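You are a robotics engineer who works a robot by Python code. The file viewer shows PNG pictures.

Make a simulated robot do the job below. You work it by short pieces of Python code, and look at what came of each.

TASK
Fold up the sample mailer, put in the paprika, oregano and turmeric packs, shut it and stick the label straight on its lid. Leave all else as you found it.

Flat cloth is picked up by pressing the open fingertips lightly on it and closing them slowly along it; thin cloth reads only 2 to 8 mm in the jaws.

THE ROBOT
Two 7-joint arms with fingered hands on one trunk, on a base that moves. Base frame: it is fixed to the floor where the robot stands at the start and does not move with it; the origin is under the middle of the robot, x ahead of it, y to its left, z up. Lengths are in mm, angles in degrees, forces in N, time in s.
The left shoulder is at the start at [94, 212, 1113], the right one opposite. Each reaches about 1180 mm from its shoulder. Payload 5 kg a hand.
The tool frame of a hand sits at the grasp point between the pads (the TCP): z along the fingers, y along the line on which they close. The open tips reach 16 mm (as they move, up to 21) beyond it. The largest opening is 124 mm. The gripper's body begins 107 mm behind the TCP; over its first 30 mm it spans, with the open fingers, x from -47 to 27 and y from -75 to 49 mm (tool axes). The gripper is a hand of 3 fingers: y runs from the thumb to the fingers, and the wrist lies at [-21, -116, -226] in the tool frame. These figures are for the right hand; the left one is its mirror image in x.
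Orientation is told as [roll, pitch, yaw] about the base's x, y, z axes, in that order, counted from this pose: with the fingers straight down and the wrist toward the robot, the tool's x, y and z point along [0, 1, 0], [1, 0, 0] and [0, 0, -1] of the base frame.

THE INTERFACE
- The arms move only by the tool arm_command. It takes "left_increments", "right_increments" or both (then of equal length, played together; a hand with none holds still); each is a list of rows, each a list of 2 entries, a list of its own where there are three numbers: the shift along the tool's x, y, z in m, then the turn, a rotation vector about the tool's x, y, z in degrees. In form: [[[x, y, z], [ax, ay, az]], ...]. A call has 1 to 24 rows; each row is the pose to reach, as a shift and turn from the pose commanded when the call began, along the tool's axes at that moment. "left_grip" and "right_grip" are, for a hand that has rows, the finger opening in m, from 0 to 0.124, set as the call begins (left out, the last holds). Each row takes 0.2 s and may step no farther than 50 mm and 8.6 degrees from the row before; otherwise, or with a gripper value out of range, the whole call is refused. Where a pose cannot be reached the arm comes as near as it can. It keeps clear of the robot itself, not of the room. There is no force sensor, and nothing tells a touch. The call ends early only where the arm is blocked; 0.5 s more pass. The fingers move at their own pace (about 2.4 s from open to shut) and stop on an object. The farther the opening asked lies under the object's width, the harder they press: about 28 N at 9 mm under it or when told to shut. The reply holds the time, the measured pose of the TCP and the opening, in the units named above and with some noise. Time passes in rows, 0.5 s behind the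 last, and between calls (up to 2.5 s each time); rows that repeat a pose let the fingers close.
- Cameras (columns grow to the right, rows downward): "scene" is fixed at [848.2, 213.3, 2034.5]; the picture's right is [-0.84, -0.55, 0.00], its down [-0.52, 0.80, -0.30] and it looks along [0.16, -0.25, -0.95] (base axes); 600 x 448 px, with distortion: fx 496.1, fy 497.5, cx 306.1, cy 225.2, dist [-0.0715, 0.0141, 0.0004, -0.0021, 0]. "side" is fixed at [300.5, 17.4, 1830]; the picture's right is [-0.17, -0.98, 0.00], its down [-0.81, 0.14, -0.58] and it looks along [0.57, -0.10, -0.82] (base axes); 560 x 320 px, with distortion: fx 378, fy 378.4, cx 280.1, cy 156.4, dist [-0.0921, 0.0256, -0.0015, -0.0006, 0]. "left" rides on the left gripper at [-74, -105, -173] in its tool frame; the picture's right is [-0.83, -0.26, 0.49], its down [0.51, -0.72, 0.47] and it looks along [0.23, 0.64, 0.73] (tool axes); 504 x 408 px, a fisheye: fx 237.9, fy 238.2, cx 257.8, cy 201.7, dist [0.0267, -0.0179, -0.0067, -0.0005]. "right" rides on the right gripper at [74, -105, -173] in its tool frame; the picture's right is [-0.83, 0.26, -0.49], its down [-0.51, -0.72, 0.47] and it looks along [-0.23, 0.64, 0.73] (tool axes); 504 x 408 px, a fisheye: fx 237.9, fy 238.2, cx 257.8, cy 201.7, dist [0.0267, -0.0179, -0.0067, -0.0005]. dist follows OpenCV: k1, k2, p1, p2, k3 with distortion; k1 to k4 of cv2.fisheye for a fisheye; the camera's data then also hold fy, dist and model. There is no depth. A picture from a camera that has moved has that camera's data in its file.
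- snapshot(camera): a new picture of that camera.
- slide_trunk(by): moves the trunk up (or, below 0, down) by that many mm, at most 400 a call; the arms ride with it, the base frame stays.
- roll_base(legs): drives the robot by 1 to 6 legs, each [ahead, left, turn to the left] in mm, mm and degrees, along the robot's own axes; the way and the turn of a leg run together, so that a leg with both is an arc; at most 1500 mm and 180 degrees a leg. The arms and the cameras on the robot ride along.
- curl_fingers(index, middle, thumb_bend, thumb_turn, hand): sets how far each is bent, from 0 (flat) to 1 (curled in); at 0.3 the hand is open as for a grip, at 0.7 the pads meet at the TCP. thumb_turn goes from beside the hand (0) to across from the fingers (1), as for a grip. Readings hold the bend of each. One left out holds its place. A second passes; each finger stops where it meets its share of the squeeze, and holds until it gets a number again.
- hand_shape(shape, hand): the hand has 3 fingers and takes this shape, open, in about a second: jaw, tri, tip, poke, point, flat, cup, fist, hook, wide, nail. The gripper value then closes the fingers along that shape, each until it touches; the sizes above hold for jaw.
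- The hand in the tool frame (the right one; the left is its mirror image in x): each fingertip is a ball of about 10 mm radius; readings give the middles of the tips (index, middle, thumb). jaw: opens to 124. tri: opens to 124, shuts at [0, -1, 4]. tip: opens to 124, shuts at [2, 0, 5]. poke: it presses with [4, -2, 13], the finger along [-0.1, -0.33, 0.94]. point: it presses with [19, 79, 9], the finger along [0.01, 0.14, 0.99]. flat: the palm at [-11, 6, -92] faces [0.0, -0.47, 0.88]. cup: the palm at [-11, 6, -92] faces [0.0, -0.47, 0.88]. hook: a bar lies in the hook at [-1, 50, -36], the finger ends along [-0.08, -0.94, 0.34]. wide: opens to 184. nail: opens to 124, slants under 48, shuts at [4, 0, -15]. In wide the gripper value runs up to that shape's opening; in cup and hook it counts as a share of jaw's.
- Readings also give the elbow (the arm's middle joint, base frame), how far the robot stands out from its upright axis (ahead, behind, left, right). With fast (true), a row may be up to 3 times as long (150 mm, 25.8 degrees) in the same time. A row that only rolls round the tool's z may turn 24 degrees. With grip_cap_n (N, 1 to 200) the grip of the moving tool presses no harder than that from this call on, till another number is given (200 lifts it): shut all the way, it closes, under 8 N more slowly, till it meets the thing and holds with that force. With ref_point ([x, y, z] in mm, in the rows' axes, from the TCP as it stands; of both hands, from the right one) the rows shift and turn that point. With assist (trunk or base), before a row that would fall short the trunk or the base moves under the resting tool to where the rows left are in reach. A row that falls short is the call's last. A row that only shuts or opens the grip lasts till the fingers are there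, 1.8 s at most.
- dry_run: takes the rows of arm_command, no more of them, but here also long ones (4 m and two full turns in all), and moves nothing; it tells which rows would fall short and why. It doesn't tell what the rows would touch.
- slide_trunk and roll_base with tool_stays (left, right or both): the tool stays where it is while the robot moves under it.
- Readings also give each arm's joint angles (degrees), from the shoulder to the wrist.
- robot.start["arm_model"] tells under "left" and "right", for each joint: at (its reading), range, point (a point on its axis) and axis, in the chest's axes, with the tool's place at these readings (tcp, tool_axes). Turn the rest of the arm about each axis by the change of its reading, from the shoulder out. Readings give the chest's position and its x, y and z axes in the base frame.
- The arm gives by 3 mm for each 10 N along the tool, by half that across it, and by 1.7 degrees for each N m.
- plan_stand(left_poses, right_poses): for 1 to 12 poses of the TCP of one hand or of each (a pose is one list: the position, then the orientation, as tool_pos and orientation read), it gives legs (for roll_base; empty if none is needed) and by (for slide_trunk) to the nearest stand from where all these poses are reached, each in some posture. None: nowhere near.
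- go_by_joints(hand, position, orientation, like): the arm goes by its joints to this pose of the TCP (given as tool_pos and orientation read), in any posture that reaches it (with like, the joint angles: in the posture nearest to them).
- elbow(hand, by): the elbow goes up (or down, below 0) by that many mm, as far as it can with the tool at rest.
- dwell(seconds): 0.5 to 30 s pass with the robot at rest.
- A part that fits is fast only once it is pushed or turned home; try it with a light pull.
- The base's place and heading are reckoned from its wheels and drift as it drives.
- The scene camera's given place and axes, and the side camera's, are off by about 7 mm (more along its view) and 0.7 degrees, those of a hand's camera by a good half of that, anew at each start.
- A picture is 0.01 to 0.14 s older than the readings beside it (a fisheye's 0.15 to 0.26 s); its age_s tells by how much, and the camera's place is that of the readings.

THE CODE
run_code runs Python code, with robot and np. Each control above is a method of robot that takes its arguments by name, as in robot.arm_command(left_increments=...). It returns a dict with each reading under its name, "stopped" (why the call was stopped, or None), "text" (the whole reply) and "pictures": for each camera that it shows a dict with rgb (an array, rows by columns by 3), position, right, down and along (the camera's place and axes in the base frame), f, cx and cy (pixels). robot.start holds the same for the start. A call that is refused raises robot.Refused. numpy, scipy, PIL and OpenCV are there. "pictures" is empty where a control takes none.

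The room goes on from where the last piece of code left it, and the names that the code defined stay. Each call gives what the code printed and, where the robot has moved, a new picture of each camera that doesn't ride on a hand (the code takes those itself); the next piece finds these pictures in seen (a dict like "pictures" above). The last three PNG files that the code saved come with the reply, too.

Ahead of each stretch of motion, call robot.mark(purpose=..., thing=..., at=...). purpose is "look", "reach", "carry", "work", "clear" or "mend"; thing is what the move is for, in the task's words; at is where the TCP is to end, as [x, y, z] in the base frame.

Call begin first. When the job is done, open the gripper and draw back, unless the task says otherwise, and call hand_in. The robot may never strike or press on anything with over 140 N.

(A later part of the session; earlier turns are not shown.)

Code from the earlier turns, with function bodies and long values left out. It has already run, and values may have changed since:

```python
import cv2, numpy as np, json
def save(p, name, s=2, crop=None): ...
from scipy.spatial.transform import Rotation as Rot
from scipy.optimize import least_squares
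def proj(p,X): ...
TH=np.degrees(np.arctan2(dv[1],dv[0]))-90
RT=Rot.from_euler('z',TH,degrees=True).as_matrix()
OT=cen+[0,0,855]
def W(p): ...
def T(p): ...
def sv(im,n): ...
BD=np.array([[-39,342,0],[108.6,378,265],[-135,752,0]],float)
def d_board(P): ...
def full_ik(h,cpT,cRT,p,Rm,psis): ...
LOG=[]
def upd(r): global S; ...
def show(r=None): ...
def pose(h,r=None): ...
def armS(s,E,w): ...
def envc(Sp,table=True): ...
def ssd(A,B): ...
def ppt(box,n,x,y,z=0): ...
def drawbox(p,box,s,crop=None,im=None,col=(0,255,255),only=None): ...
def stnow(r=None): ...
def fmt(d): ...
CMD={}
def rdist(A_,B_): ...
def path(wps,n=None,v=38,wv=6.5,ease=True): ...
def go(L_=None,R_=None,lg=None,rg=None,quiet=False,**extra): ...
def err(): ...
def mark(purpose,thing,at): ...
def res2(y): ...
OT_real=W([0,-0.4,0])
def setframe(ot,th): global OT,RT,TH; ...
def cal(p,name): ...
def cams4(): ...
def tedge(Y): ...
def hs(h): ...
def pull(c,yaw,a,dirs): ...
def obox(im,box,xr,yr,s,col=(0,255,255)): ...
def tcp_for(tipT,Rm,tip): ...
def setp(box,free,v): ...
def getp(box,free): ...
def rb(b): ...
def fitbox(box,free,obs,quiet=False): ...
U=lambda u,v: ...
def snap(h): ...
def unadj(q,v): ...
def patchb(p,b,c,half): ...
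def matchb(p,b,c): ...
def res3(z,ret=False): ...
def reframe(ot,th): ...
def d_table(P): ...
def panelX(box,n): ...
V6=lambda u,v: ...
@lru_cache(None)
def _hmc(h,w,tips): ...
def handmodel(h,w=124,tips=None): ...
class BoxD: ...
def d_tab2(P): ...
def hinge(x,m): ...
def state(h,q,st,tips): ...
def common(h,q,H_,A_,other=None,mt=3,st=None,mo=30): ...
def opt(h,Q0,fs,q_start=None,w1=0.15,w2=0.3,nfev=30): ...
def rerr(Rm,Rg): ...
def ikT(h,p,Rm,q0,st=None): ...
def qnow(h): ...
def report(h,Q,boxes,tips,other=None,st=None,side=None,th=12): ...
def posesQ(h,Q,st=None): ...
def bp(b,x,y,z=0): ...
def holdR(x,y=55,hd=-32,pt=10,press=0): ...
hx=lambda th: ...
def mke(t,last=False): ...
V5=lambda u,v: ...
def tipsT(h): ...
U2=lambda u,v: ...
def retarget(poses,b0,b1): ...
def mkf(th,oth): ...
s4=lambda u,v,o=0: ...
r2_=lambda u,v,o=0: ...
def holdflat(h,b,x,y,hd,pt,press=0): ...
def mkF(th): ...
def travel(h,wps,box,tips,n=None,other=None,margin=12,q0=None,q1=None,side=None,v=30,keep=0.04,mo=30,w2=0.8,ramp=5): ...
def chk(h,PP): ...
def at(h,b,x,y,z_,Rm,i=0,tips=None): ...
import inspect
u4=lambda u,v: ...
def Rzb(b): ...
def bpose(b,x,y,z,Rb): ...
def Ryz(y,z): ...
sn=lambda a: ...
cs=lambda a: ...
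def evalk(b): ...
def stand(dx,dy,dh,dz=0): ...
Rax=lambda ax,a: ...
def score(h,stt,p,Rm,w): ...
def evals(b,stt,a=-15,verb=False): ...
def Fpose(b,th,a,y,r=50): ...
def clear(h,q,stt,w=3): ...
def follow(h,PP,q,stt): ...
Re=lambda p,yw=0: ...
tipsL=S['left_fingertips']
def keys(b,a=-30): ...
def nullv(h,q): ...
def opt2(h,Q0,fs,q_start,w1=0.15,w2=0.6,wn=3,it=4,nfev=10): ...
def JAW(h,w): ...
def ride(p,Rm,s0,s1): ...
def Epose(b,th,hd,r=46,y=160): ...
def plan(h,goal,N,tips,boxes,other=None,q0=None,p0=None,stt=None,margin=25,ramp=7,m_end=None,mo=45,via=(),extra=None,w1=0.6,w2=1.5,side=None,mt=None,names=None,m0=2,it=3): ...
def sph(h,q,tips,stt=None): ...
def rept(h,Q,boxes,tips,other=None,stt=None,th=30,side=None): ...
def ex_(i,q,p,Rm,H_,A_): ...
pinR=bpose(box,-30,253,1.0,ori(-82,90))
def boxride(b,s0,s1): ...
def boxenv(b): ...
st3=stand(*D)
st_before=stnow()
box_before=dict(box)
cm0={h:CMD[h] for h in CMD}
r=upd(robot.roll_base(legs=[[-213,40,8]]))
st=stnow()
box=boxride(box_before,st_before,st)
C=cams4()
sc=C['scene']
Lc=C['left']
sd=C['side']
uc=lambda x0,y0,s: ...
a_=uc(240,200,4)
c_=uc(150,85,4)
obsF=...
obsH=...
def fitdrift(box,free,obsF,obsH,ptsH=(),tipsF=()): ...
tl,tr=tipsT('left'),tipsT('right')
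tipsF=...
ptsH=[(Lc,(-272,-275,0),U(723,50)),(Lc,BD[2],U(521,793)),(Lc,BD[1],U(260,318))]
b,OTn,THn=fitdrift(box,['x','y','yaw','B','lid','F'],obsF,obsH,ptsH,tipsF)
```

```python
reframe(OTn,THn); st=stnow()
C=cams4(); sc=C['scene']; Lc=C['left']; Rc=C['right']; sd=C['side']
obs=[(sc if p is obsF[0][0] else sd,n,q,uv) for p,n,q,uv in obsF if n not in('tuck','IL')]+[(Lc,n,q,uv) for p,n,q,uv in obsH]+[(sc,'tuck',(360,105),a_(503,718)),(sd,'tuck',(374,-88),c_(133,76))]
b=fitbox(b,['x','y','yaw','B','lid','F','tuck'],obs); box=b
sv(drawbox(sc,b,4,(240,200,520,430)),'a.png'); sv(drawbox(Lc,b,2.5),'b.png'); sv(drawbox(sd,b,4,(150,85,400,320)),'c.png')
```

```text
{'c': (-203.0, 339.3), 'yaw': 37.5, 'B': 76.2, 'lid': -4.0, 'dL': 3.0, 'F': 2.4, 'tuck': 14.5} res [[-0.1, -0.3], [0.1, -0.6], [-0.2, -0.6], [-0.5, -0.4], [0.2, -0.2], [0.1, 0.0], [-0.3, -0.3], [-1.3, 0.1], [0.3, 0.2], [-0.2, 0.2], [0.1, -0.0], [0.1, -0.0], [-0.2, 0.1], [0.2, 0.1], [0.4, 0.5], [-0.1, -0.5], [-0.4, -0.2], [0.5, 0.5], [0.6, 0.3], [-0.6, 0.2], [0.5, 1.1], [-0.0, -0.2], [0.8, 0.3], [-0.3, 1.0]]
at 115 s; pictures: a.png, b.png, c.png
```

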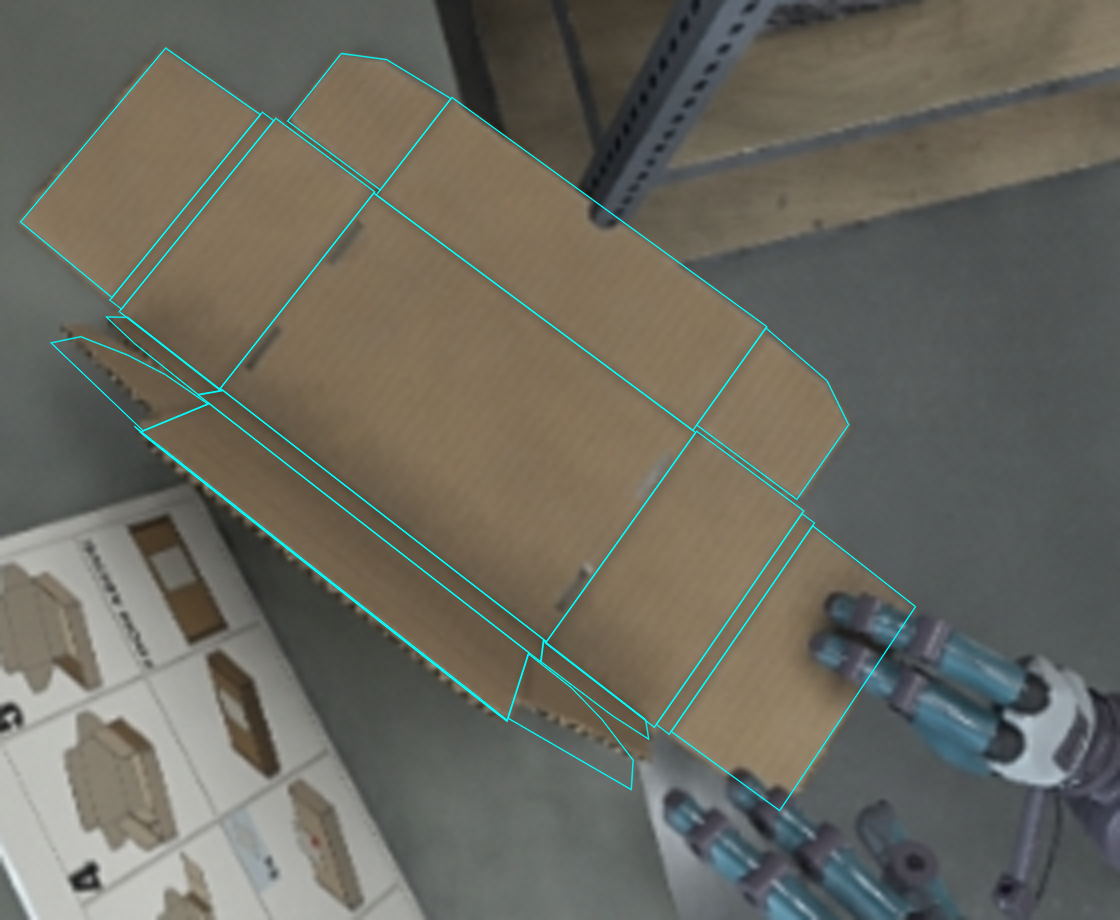

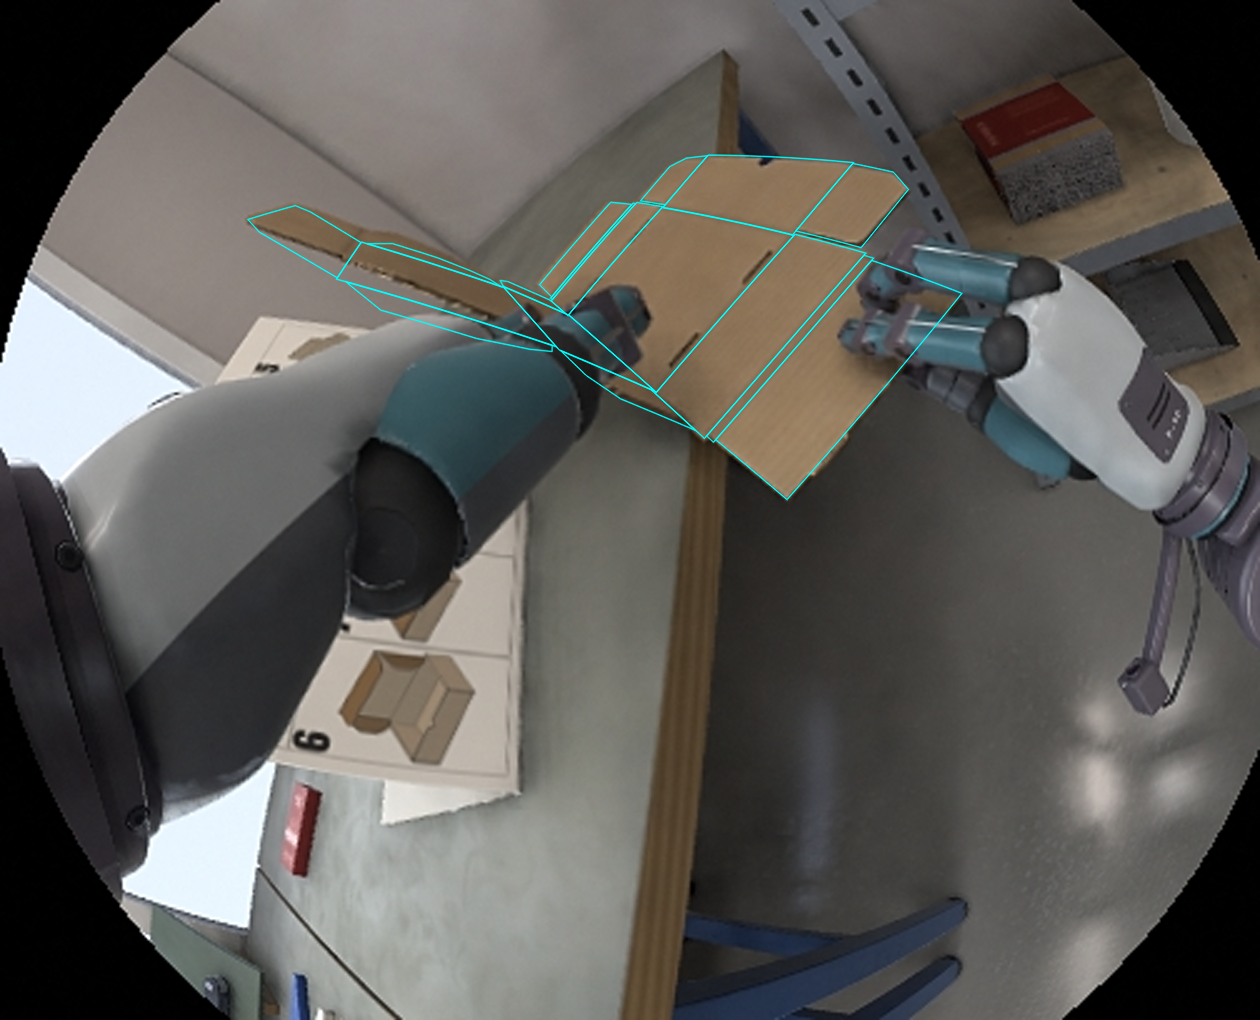

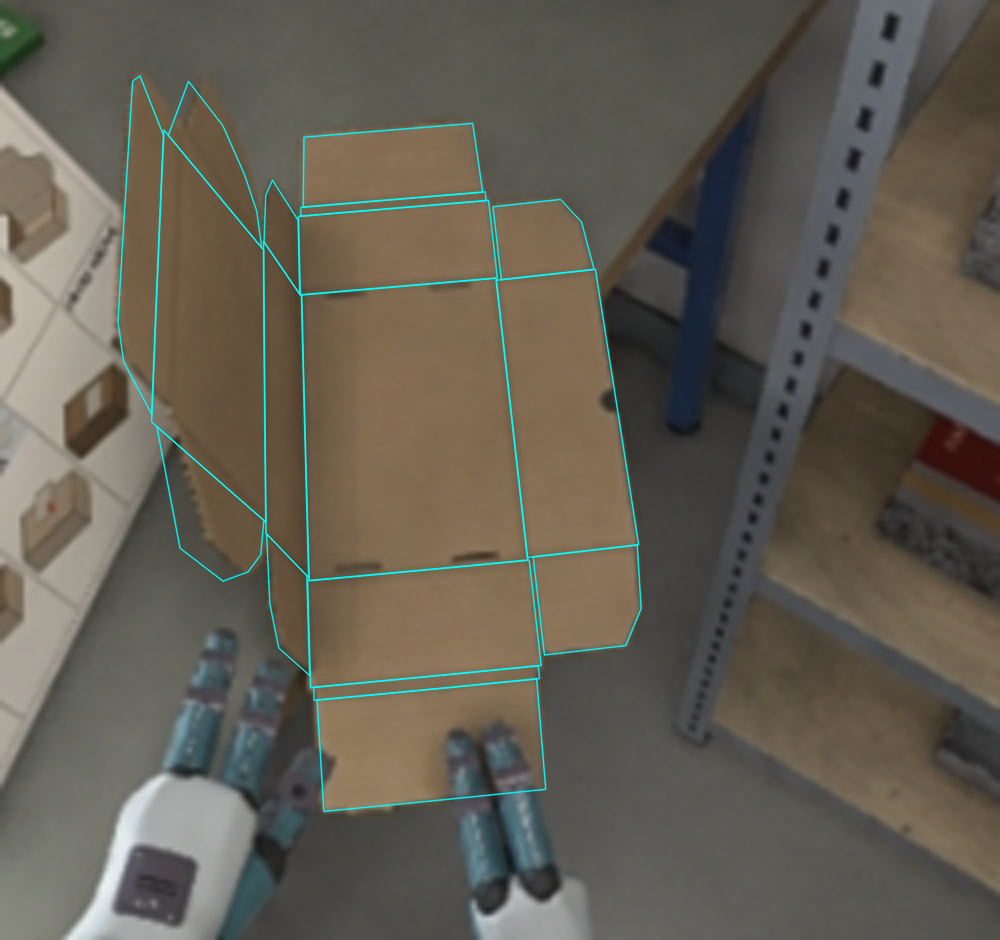

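```python
box=dict(c=b['c'],yaw=b['yaw'],B=77,lid=-1)
def swiv(h,p,Rm,q0,ps,other=None,tips=None):
    o=full_ik(h,*st,p,Rm,ps); s,E,w,Q=o; q=q0
    for i in range(len(ps)):
        j=np.abs(((Q[i]-q+180)%360)-180).sum(1).argmin(); q=Q[i,j]; A=armS(s,E[i],w)
        print(ps[i],q.round().astype(int),E[i].round(),fmt(envc(A)),'' if other is None else round(ssd(A[2:],other)))
oR=sph('right',qnow('right'),JAW('right',3))
swiv('left',*pose('left'),qnow('left'),np.arange(130,-1,-10),oR)
```

```text
130 [ 143   49 -157  138   14  -54  101] [-189. 1073.  600.] shelf:633 board:285 wall:564 table:300 328
120 [ 136   56 -147  138   18  -56   89] [-178. 1120.  546.] shelf:639 board:280 wall:555 table:293 327
110 [ 125   63 -132  138   21  -59   79] [-177. 1160.  486.] shelf:644 board:277 wall:555 table:284 325
100 [ 106   68 -111  138   23  -63   68] [-185. 1193.  422.] shelf:648 board:275 wall:563 table:264 322
90 [ 81  69 -84 138  24 -67  59] [-202. 1217.  356.] shelf:651 board:276 wall:581 table:238 318
80 [ 59  66 -58 138  25 -71  49] [-227. 1232.  290.] shelf:652 board:277 wall:607 table:193 313
70 [ 43  60 -40 138  25 -75  40] [-260. 1237.  226.] shelf:653 board:279 wall:640 table:132 307
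60 [ 34  53 -28 138  24 -79  31] [-300. 1232.  166.] shelf:652 board:282 wall:680 table:87 301
50 [ 29  45 -20 138  23 -83  22] [-346. 1217.  111.] shelf:649 board:285 wall:725 table:70 294
40 [ 25  36 -13 138  21 -86  13] [-395. 1193.   65.] shelf:646 board:288 wall:764 table:87 287
30 [ 23  27  -8 138  19 -89   4] [-447. 1161.   26.] shelf:641 board:292 wall:786 table:125 275
20 [ 23  18  -3 138  16 -92  -5] [-501. 1120.   -2.] shelf:636 board:297 wall:804 table:157 254
10 [ 22   9   1 138  12 -95 -14] [-553. 1074.  -19.] shelf:630 board:303 wall:811 table:179 229
0 [ 23   0   6 138   9 -96 -24] [-604. 1023.  -24.] shelf:623 board:310 wall:818 table:199 193
at 115 s; pictures: none, as the robot has not moved
```

```python
bT=dict(c=(-195,368),yaw=13,B=77,lid=-1)
def rel(b,P): Rm=Rzb(b); return Rm.T@(P[0]-np.array([*b['c'],0])),Rm.T@P[1]
def ab(b,P): return np.array([*b['c'],0])+Rzb(b)@P[0],Rzb(b)@P[1]
gr=rel(box,CMD['right']); print(gr[0])
n=12; t=np.arange(1,n+1)/n; t=t-0.6*np.sin(2*np.pi*t)/(2*np.pi)
BX=[dict(box,c=tuple(np.array(box['c'])+(np.array(bT['c'])-box['c'])*s),yaw=box['yaw']+(bT['yaw']-box['yaw'])*s) for s in t]
Pplace=[ab(x,gr) for x in BX]; Qp,e=follow('right',Pplace,qnow('right'),st); print(e,chk('right',Pplace),[round(boxenv(x)['board']) for x in BX]); rept('right',Qp[2::3],BX[2::3],JAW('right',3))
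hd=-50
Pf=path([Pplace[-1],Epose(bT,0,hd)],n=6)+[Epose(bT,t,hd) for t in range(8,129,8)]; Qf,e=follow('right',Pf,Qp[-1],st)
BF=[bT]*6+[dict(bT,F=t) for t in range(8,129,8)]
rept('right',Qf[5::2],BF[5::2],JAW('right',3),th=14)
sweep=np.concatenate([sph('right',q,JAW('right',3)) for q in np.r_[Qp,Qf][::2]])
print([((state('right',q,st,JAW('right',3))[2][[0,6],:3]-[*bT['c'],0])@Rzb(bT)).round().tolist() for q in Qf[5::4]])
```

```text
[-28.95429031 251.26301328   1.23198906]
0.24298824174795727 (17, np.float64(3.2)) [57, 58, 59, 60, 62, 64, 66, 69, 69, 70, 70, 68]
0 [-29, 251, 1] [43, 20, -76, 88, -105, -81, 116]  | TL:29#19 IL:0#13
1 [-29, 251, 1] [42, 11, -75, 82, -106, -86, 109]  | TL:28#19 IL:0#13
2 [-29, 251, 1] [41, 1, -73, 72, -107, -91, 104] table:37 | TL:28#19 IL:0#13
3 [-29, 251, 1] [42, -3, -72, 67, -108, -94, 102] table:21 | TL:29#19 IL:1#13
0 [-122, 160, 1] [48, 24, -78, 86, -105, -75, 127]  | eFL:0#13
1 [-120, 160, 14] [48, 29, -77, 97, -95, -61, 109]  | eFL:0#19
2 [-115, 160, 25] [49, 32, -74, 106, -77, -50, 84]  | eFL:0#13
3 [-107, 160, 35] [53, 32, -74, 112, -51, -49, 56]  | eFL:0#13
4 [-96, 160, 42] [62, 31, -78, 115, -27, -57, 34]  | eFL:0#13
5 [-84, 160, 46] [71, 26, -81, 114, -9, -68, 19]  | eFL:1#13
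6 [-71, 160, 47] [77, 21, -83, 109, 6, -78, 7]  | eFL:1#13
7 [-59, 160, 44] [82, 14, -84, 101, 17, -88, -3] table:27 | eFL:1#13
8 [-48, 160, 37] [85, 6, -86, 91, 25, -95, -12] table:8 | eFL:1#13 SL:5#10 TL:6#10 IL:9#10
[[[-283.0, 320.0, -115.0], [-181.0, 351.0, -110.0]], [[-313.0, 320.0, 12.0], [-224.0, 351.0, -38.0]], [[-271.0, 320.0, 137.0], [-222.0, 351.0, 46.0]], [[-170.0, 320.0, 219.0], [-175.0, 351.0, 117.0]], [[-40.0, 320.0, 236.0], [-99.0, 351.0, 152.0]]]
at 115 s; pictures: none, as the robot has not moved
```

```python
hd=-45; EP=lambda b,t:Epose(b,t,hd,50,153)
Pf=path([Pplace[-1],EP(bT,0)],n=6)+[EP(bT,t) for t in range(8,129,8)]; Qf,e=follow('right',Pf,Qp[-1],st); rept('right',Qf[-2:],BF[-2:],JAW('right',3),th=14)
sweep=np.concatenate([sph('right',q,JAW('right',3)) for q in np.r_[Qp,Qf][::2]])
bds=[BoxD(x) for x in BX[::4]+[bT]]
preL=bpose(bT,5,215,110,Re(50))
def fw(q,tips=JAW('left',184)):
    p,Rm,H_,A_=state('left',q,st,tips); Sp=np.r_[H_,A_[8:]]
    return np.concatenate([hinge(np.min([b_.d(Sp).min(0) for b_ in bds],0),50),common('left',q,H_,A_,sweep,mt=50,mo=60),hinge(d_board(Sp[:,:3])-Sp[:,3],65),0.04*(p-preL[0]),0.12*rerr(Rm,preL[1]),[hinge(134-q[3],0)*3,0.05*(q[1]-25)]])
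for q0 in([30,25,-10,128,-10,-90,40],[60,30,-10,120,-10,-90,60],[10,25,-10,130,20,-70,10],[25,30,-10,130,20,-80,10]):
    so=least_squares(fw,np.array(q0,float)); p,Rm,H_,A_=state('left',so.x,st,JAW('left',184)); print(round(so.cost),so.x.round(),p.round(),H_[0,:3].round(),round(rdist(Rm,preL[1])),round(rdist(Rm,CMD['left'][1])),round(ssd(np.r_[H_,A_[4:]],sweep)),fmt(envc(np.r_[H_,A_])))
```

```text
0 [-51, 153, 44] [90, 10, -91, 94, 32, -88, -1] table:23 | F:13#19 eFL:1#13
1 [-45, 153, 40] [92, 6, -92, 88, 36, -92, -6] table:13 | F:13#19 eFL:1#13 SL:11#10 TL:14#10
17 [ 16.  13.  15. 132.  30. -63.  42.] [-211.  673.  139.] [-296.  889.  243.] 34 71 60 shelf:554 board:65 wall:559 table:134
19 [  94.   49.  -71.  109.   50. -103.  130.] [-159.  553.  209.] [-263.  609.  435.] 25 96 60 shelf:381 board:65 wall:510 table:193
41 [ 43.  66. -64. 133. -54. -90. 144.] [-196.  713.  183.] [-402.  860.  152.] 50 91 58 shelf:543 board:109 wall:585 table:114
18 [ 20.   3.  22. 128.  38. -66.  29.] [-208.  657.  139.] [-274.  887.  227.] 38 73 60 shelf:545 board:65 wall:555 table:125
at 115 s; pictures: none, as the robot has not moved
```

```python
H2=state('left',qnow('left'),st,JAW('left',184))[2]; print(BoxD(box).d(H2).min().round(),fmt(envc(H2)),ssd(H2,oR).round())
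H2=state('left',qnow('left'),st,(JAW('left',184)+np.array(tipsL))/2)[2]; print(BoxD(box).d(H2).min().round(),fmt(envc(H2)),ssd(H2,oR).round())
waitL=None
so=least_squares(fw,np.array([25,25,-10,128,0,-80,30],float)); print(so.x.round()); waitL=posesQ('left',[so.x])[0]; print(waitL[0].round())
mark('reach','ears of the sample mailer',waitL[0])
r=upd(robot.elbow(hand='left',by=-410)); show(); err()
```

```text
59.0 shelf:449 board:174 wall:699 table:104 123.0
44.0 shelf:440 board:174 wall:694 table:109 123.0
[ 19.   9.  18. 130.  34. -67.  36.]
[-212.  667.  136.]
Traceback (most recent call last):
  File "code99", line 6, in <module>
    r=upd(robot.elbow(hand='left',by=-410)); show(); err()
          ~~~~~~~~~~~^^^^^^^^^^^^^^^^^^^^^
Refused: -410 is not a number from -400 to 400
at 115 s; pictures: none, as the robot has not moved
```

```python
r=upd(robot.elbow(hand='left',by=-400)); show(); err(); print(r['text'].split('\n')[0:3]); st=stnow()
```

```text
t 119.5 stopped: None base [-22.6, -51.3, -0.2]
left T [-300.8  691.3   82.9] [ 11.1  -6.5 -67.6] w 0.0 flat q [ 24  33 -11 138  20 -87  10] elb [-414. 1183.   48.]
right T [-381.2  520.4    1.5] [161.6 -89.7 155.7] w 0.0 jaw q [  44   24  -77   90 -105  -80  120] elb [-956.  531.   40.]
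  left meas-cmd [-0.9 -1.1  0.4] [-0.1  0.3  0.1] tips [[-16, 118, -30], [16, 131, -24], [-51, 68, -59]]
  right meas-cmd [-2.5 -0.8  0.3] [-0.1 -0.2 -0. ] tips [[10, 5, 5], [-15, 6, 5], [1, -12, 3]]
['clock: 119.5', 'left_tool_pos: [533.7, 168.6, 934.9]', 'left_orientation: [11.1, -6.5, -19.5]']
at 119 s; pictures: scene, side
```

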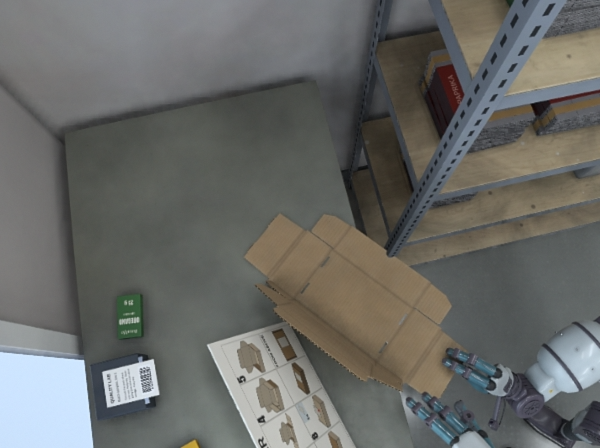

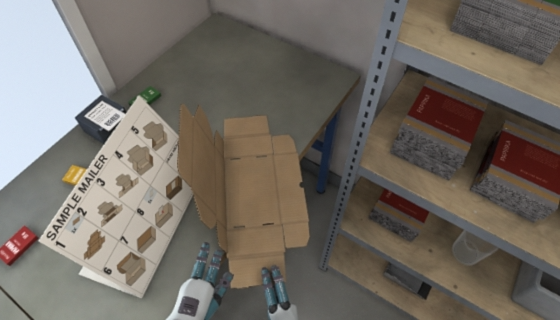

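```python
def avgpose(h,k=2):
    P=[pose(h,r) for r in LOG[-k:]]; return np.mean([p for p,_ in P],0),Rot.from_matrix([R_ for _,R_ in P]).mean().as_matrix()
for h in CMD: CMD[h]=avgpose(h,2)
gr=rel(box,CMD['right'])
n=13; t=np.arange(1,n+1)/n; t=t-0.8*np.sin(2*np.pi*t)/(2*np.pi)
BX=[dict(box,c=tuple(np.array(box['c'])+(np.array(bT['c'])-box['c'])*s),yaw=box['yaw']+(bT['yaw']-box['yaw'])*s) for s in t]
Pplace=[ab(x,gr) for x in BX]; Qp,e=follow('right',Pplace,qnow('right'),st)
oR=[sph('right',q,JAW('right',3)) for q in Qp]
WL=JAW('left',184)
QL,PL=plan('left',waitL,n,WL,BX,oR,margin=45,m0=45,mo=50,p0=CMD['left'])
rept('left',QL,BX,WL,oR,th=55)
```

```text
cost 48 ikerr 0.0 step 25 6.0
0 [149, 326, 68] [24, 31, -8, 135, 21, -86, 12]  | eBL:53#13 dL:55#11
1 [153, 317, 60] [23, 30, -6, 133, 22, -84, 14]  | eBL:52#13 dL:49#10
2 [152, 310, 58] [23, 28, -3, 131, 23, -83, 16]  | dL:48#10
3 [145, 307, 59] [22, 27, -1, 130, 24, -81, 18]  | dL:49#11
4 [133, 305, 64] [22, 25, 2, 130, 25, -80, 21]  | dL:49#11
5 [118, 305, 70] [21, 24, 4, 129, 26, -78, 23]  | dL:48#12
6 [102, 304, 78] [21, 22, 6, 129, 27, -77, 25]  | dL:46#13
7 [86, 303, 88] [20, 20, 9, 129, 28, -75, 27] oth:72 | dL:45#13
8 [73, 301, 99] [20, 18, 11, 130, 29, -73, 29] oth:57 | dL:46#13
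9 [63, 299, 110] [20, 16, 13, 130, 31, -72, 31] oth:50 | dL:49#13
10 [56, 297, 120] [19, 14, 14, 130, 32, -70, 33] oth:50 | dL:54#13
11 [52, 295, 128] [19, 12, 16, 130, 33, -69, 35] oth:53 | 
12 [51, 295, 136] [19, 10, 18, 130, 34, -67, 36] oth:59 |
at 119 s; pictures: none, as the robot has not moved
```

```python
upd(robot.hand_shape(shape='wide',hand='left'))
mark('carry','sample mailer blank',Pplace[-1][0])
go(PL,Pplace); print(QL[-1].round(),Qp[-1].round())
C=cams4(); sc=C['scene']; Lc=C['left']; Rc=C['right']; sd=C['side']
box=dict(BX[-1])
sv(drawbox(sc,box,4,(250,180,500,448)),'a.png'); sv(drawbox(Lc,box,2.5),'b.png'); sv(drawbox(sd,box,4,(130,85,380,320)),'c.png')
```

```text
t 123.7 stopped: None base [-22.6, -51.3, -0.2]
left T [-211.7  667.1  135.7] [-49.  -11.5 -19.1] w 183.6 wide q [ 17  13  16 130  34 -64  40] elb [-553. 1130.  -11.]
right T [-280.3  606.2    0.9] [-167.   -89.7   99.8] w 0.0 jaw q [  44   -3  -75   67 -105  -96  102] elb [-789.  669.   16.]
  left meas-cmd [ 0.4  0.3 -0.2] [ 0.  -0.2  0.2] tips [[-9, 101, -19], [16, 102, -18], [0, -103, -20]]
  right meas-cmd [ 1.5 -0.6 -0.1] [-0.   0.1 -0.1] tips [[8, 5, 5], [-15, 6, 5], [0, -11, 3]]
[ 19.  10.  18. 130.  34. -67.  36.] [  42.   -3.  -72.   67. -108.  -94.  102.]
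at 124 s; pictures: scene, side, a.png, b.png, c.png
```

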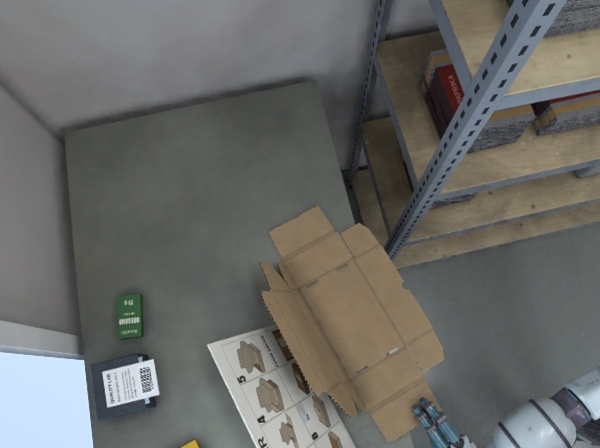

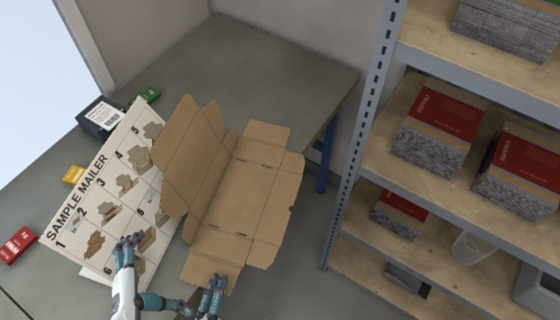

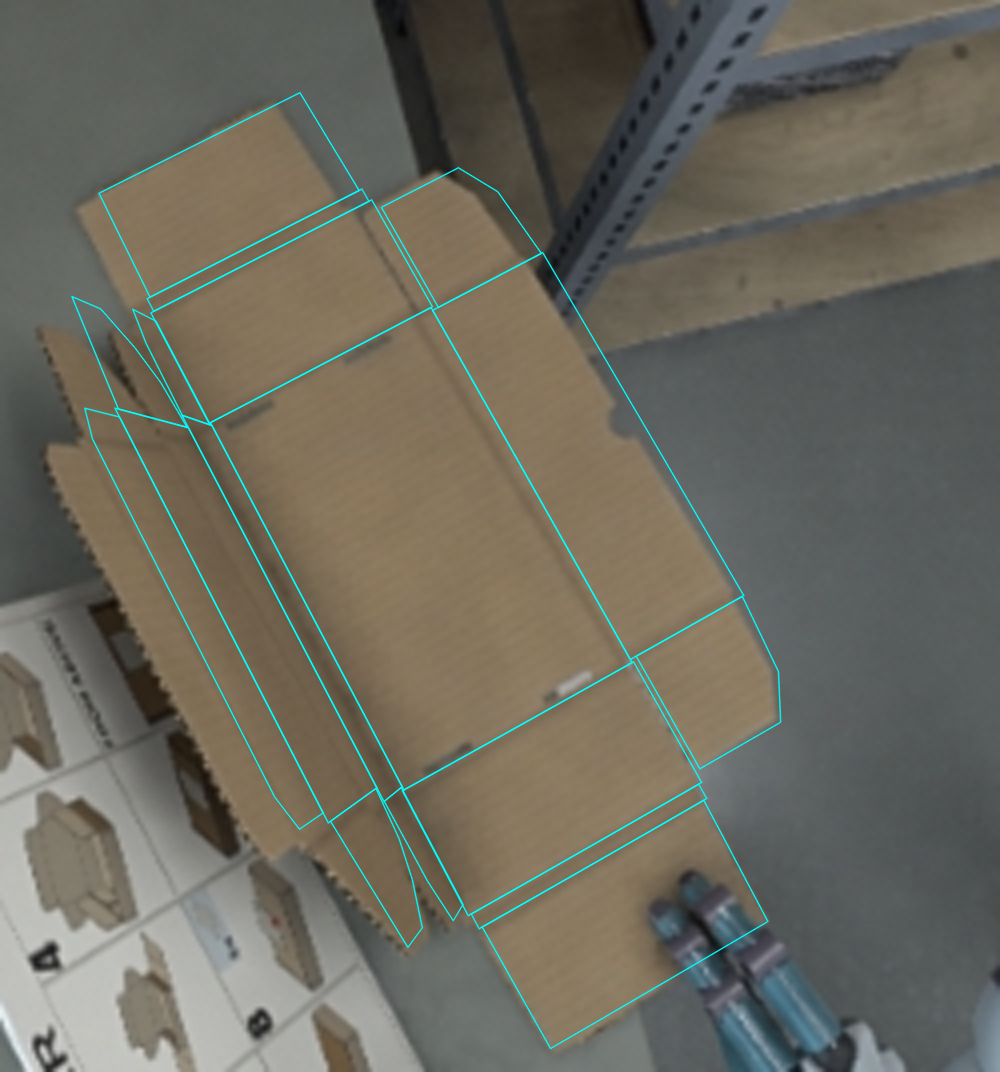

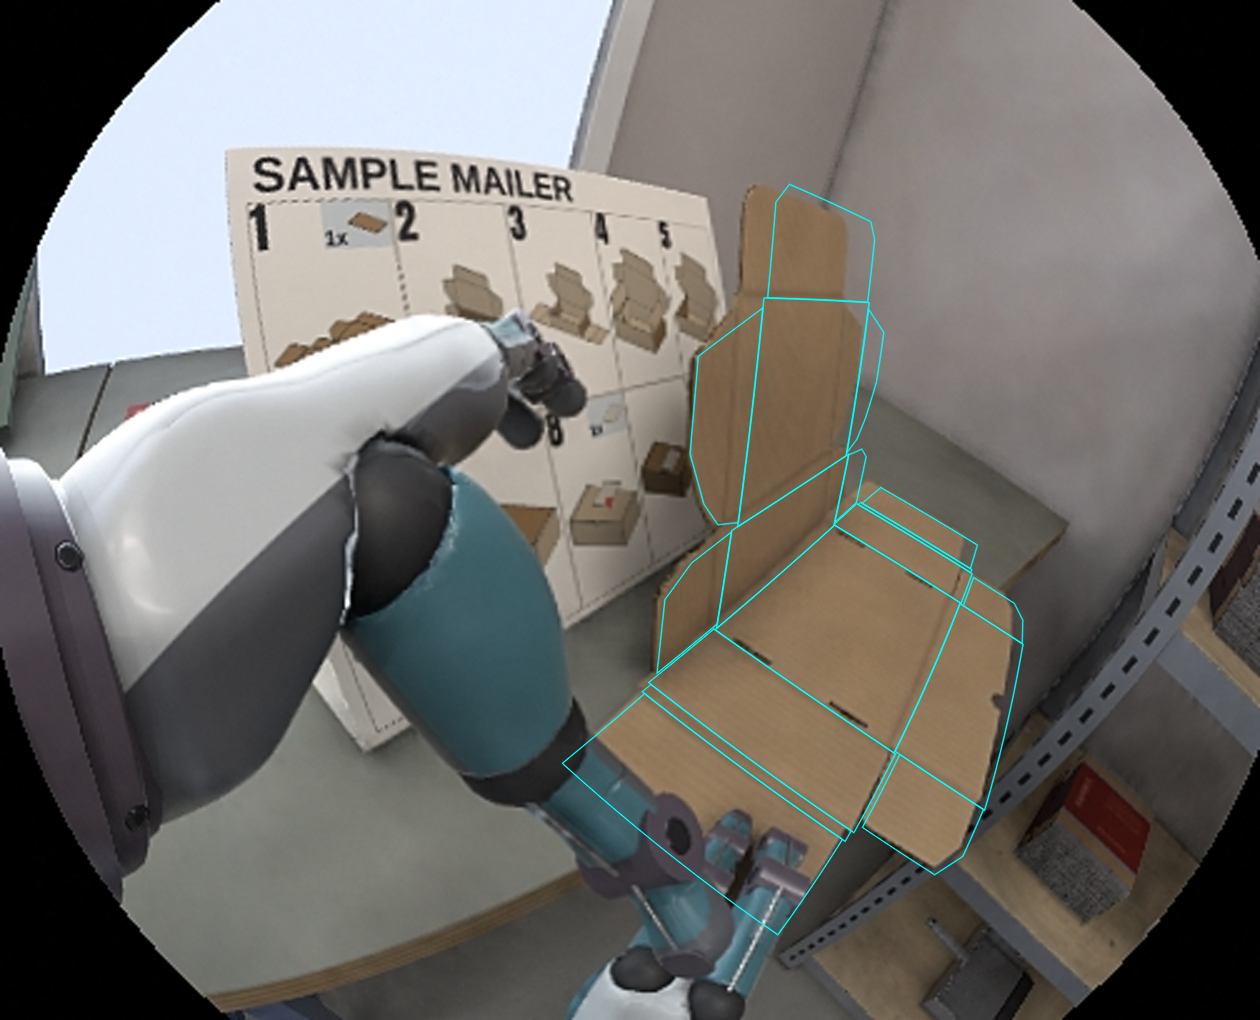

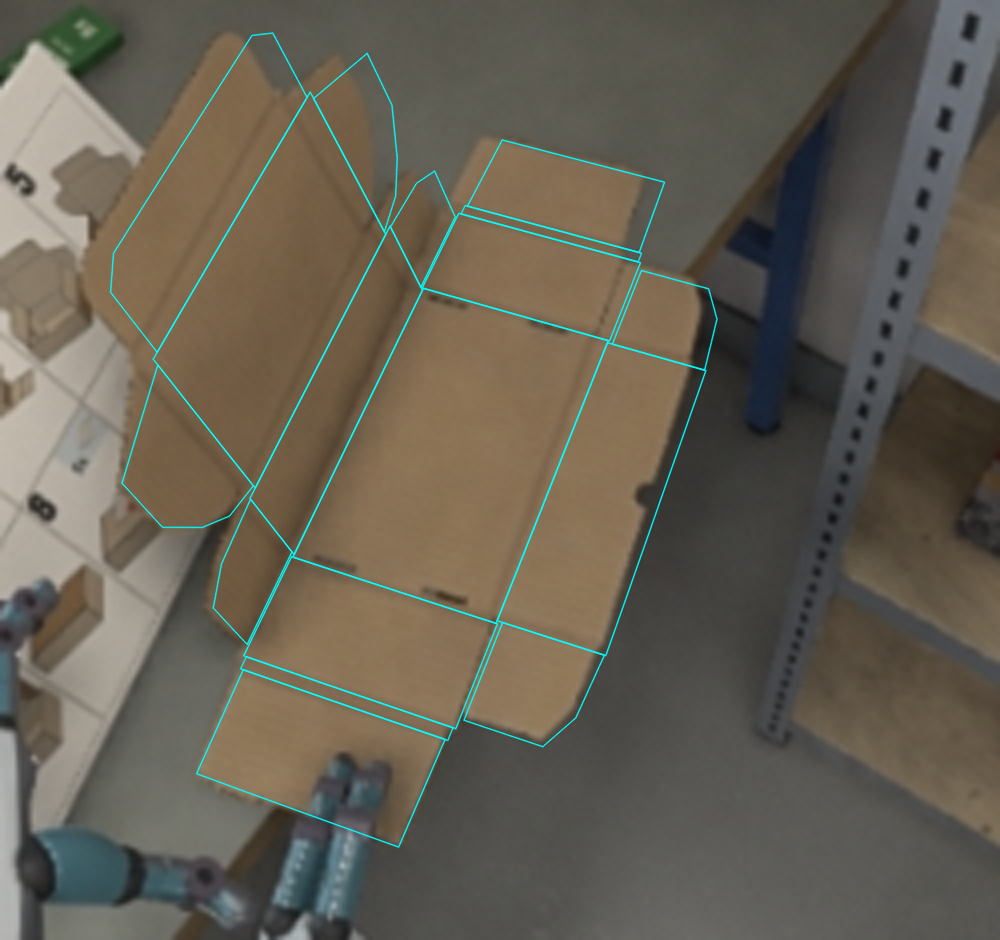

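```python
save(sc,'a.png',4,(250,180,500,448)); save(Lc,'b.png',5,(220,60,430,400)); save(sd,'c.png',4,(130,85,380,320))
```

```text
at 124 s; pictures: a.png, b.png, c.png
```

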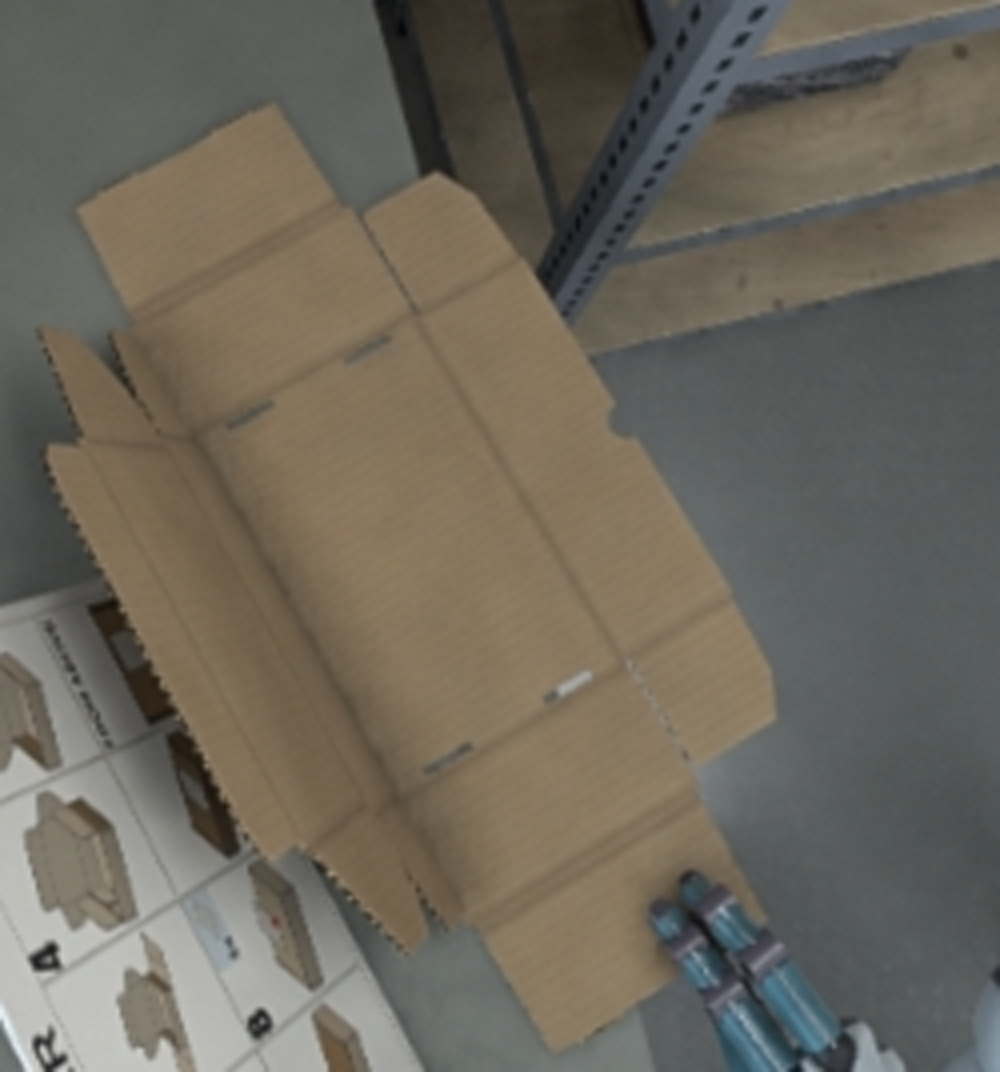

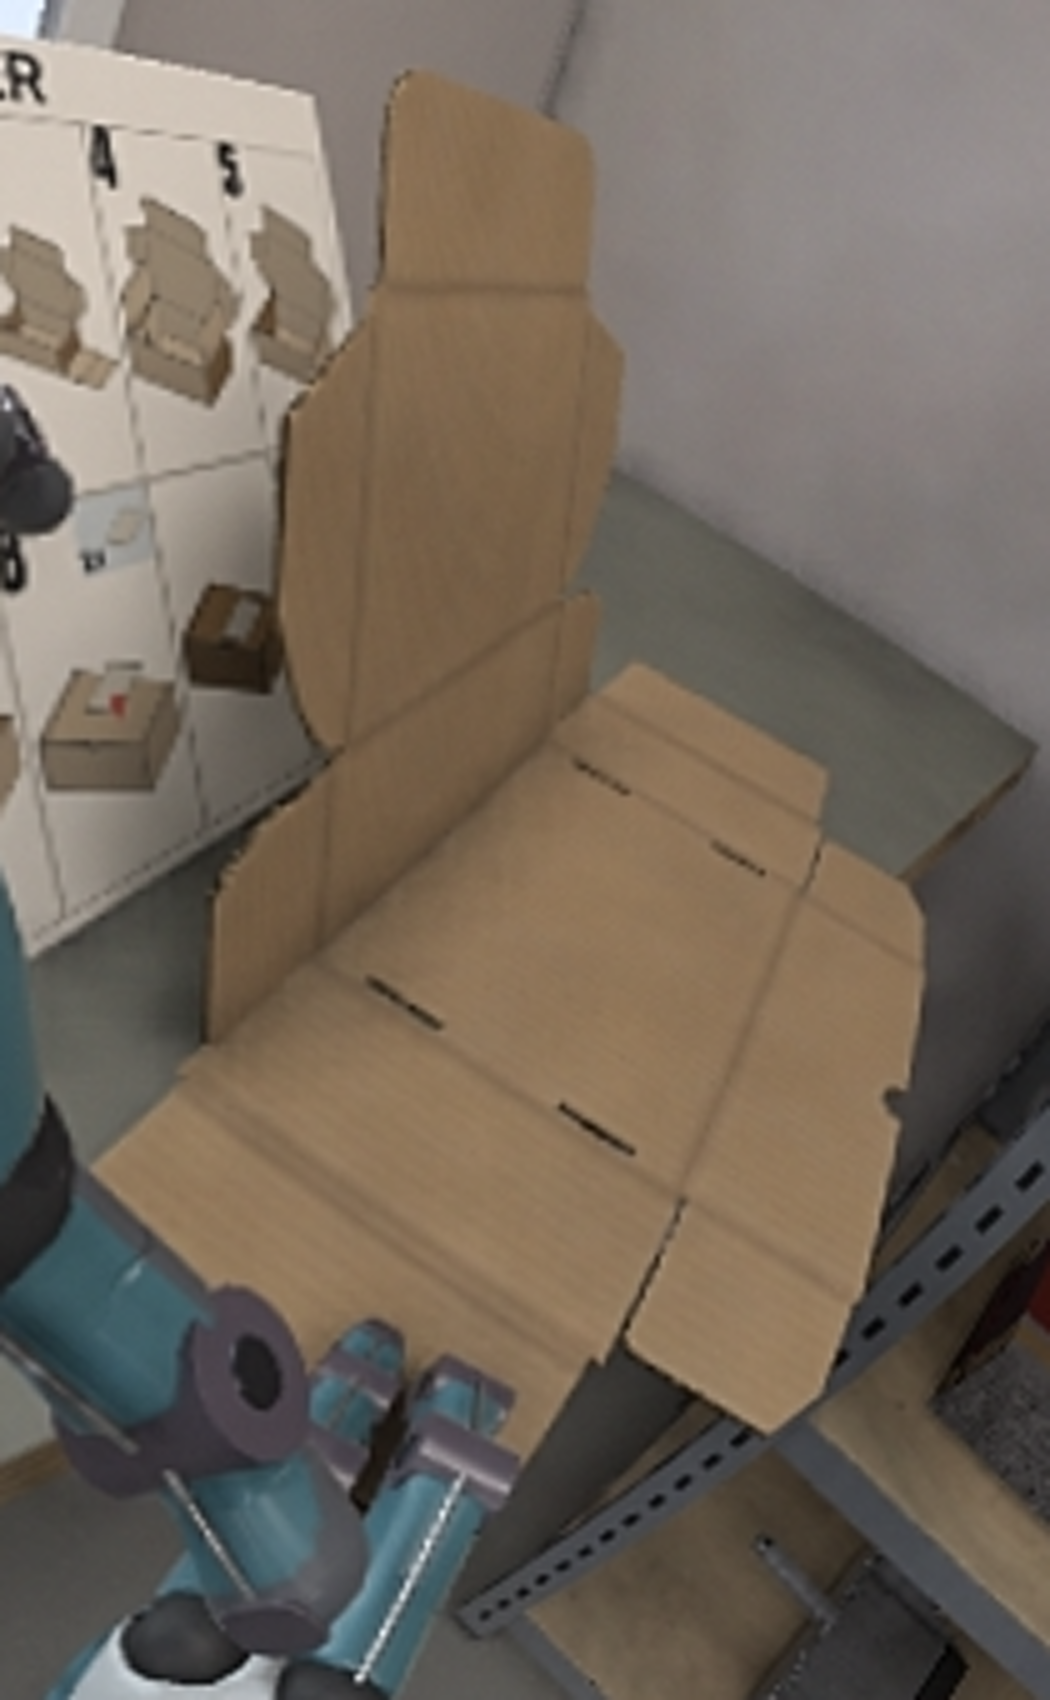

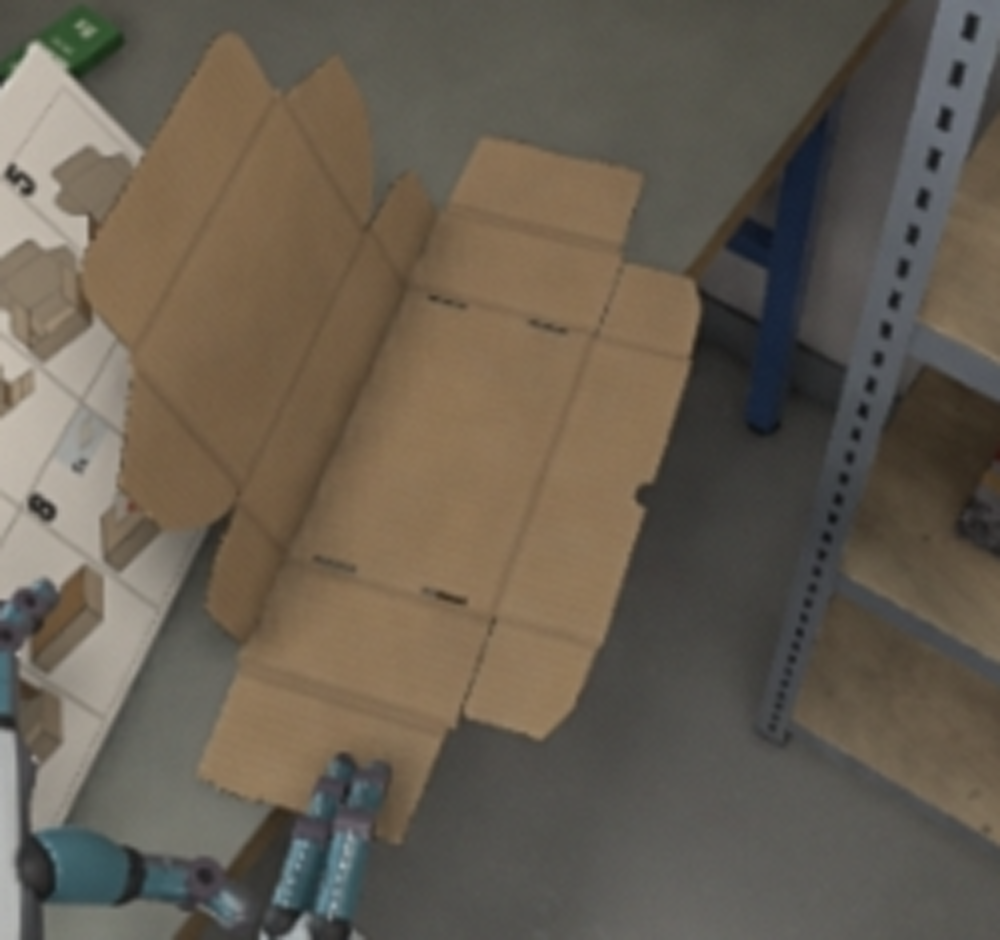

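```python
l_=uc(220,60,5); a_=uc(250,180,4); c_=uc(130,85,4)
SLOT=[(40.5,115.3),(-40.5,115.3),(40.5,-115.3),(-40.5,-115.3)]
def OB(p,f,items): return [(p,n,q,f(*uv)) for n,q,uv in items]
def SL4(uvs): return [('base',q,uv) for q,uv in zip(SLOT,uvs) if uv]
obs=OB(Lc,l_,SL4([(404,1003),(596,1128),(601,777),(738,858)])+[('eFL',(-135,190),(773,1432)),('eFL',(-80,190),(628,1340)),('IR',(71,-280),(637,662)),('IR',(-71,-280),(828,771)),('eBL',(135,190),(214,895)),('eBL',(80,190),(208,1045)),('B',(154,118),(331,762)),('lid',(302,110),(377,292)),('lid',(302,-110),(587,290)),('dL',(272,178),(291,410)),('dR',(272,-178),(625,352))])
obs+=OB(sc,a_,SL4([(448,759),(567,686),(250,414),(368,350)])+[('IR',(-71,-280),(275,103)),('IR',(71,-280),(76,210)),('eFL',(-135,190),(775,717)),('eFL',(-80,190),(694,765)),('IL',(71,280),(556,1051)),('dL',(272,178),(410,955)),('dR',(272,-178),(38,328)),('eBR',(135,-190),(112,332)),('eBL',(135,190),(447,928))])
obs+=OB(sd,c_,SL4([(334,564),(444,597),(448,302),(548,327)])+[('lid',(302,110),(132,350)),('lid',(302,-110),(280,93)),('dR',(272,-178),(338,55)),('eBR',(135,-190),(412,171)),('eBL',(135,190),(207,607))])
b=fitbox(box,['x','y','yaw','B','lid','F','dL','dR','eBL','eBR'],obs)
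sv(drawbox(Lc,b,5,(220,60,430,400)),'b.png')
```

```text
{'c': (-187.3, 370.3), 'yaw': 14.9, 'B': 73.1, 'lid': 1.2, 'F': 2.7, 'dL': 9.4, 'dR': 0.7, 'eBL': 1.6, 'eBR': 1.5} res [[-0.0, 0.3], [0.4, 0.7], [0.3, -0.1], [0.2, -0.0], [-0.1, -0.2], [-1.2, 1.0], [-0.3, -0.1], [0.4, 0.5], [-0.5, 0.4], [-0.0, 0.7], [0.3, -1.9], [0.1, -1.2], [0.8, 0.1], [-0.3, -0.0], [0.0, -0.3], [0.1, -0.3], [0.1, -0.1], [-0.1, -0.2], [-0.7, -0.6], [-0.4, -0.4], [-0.2, -0.3], [-0.1, -0.2], [0.1, 0.2], [-0.4, -0.0], [0.3, -0.5], [-0.1, -1.0], [-0.6, -1.3], [0.7, 0.2], [0.2, 0.5], [-0.0, 0.1], [-0.1, 0.0], [-0.3, 0.0], [-0.8, 2.8], [-0.5, -0.3], [-0.5, -0.7], [0.1, -0.5], [-0.4, 0.8]]
at 124 s; pictures: b.png
```

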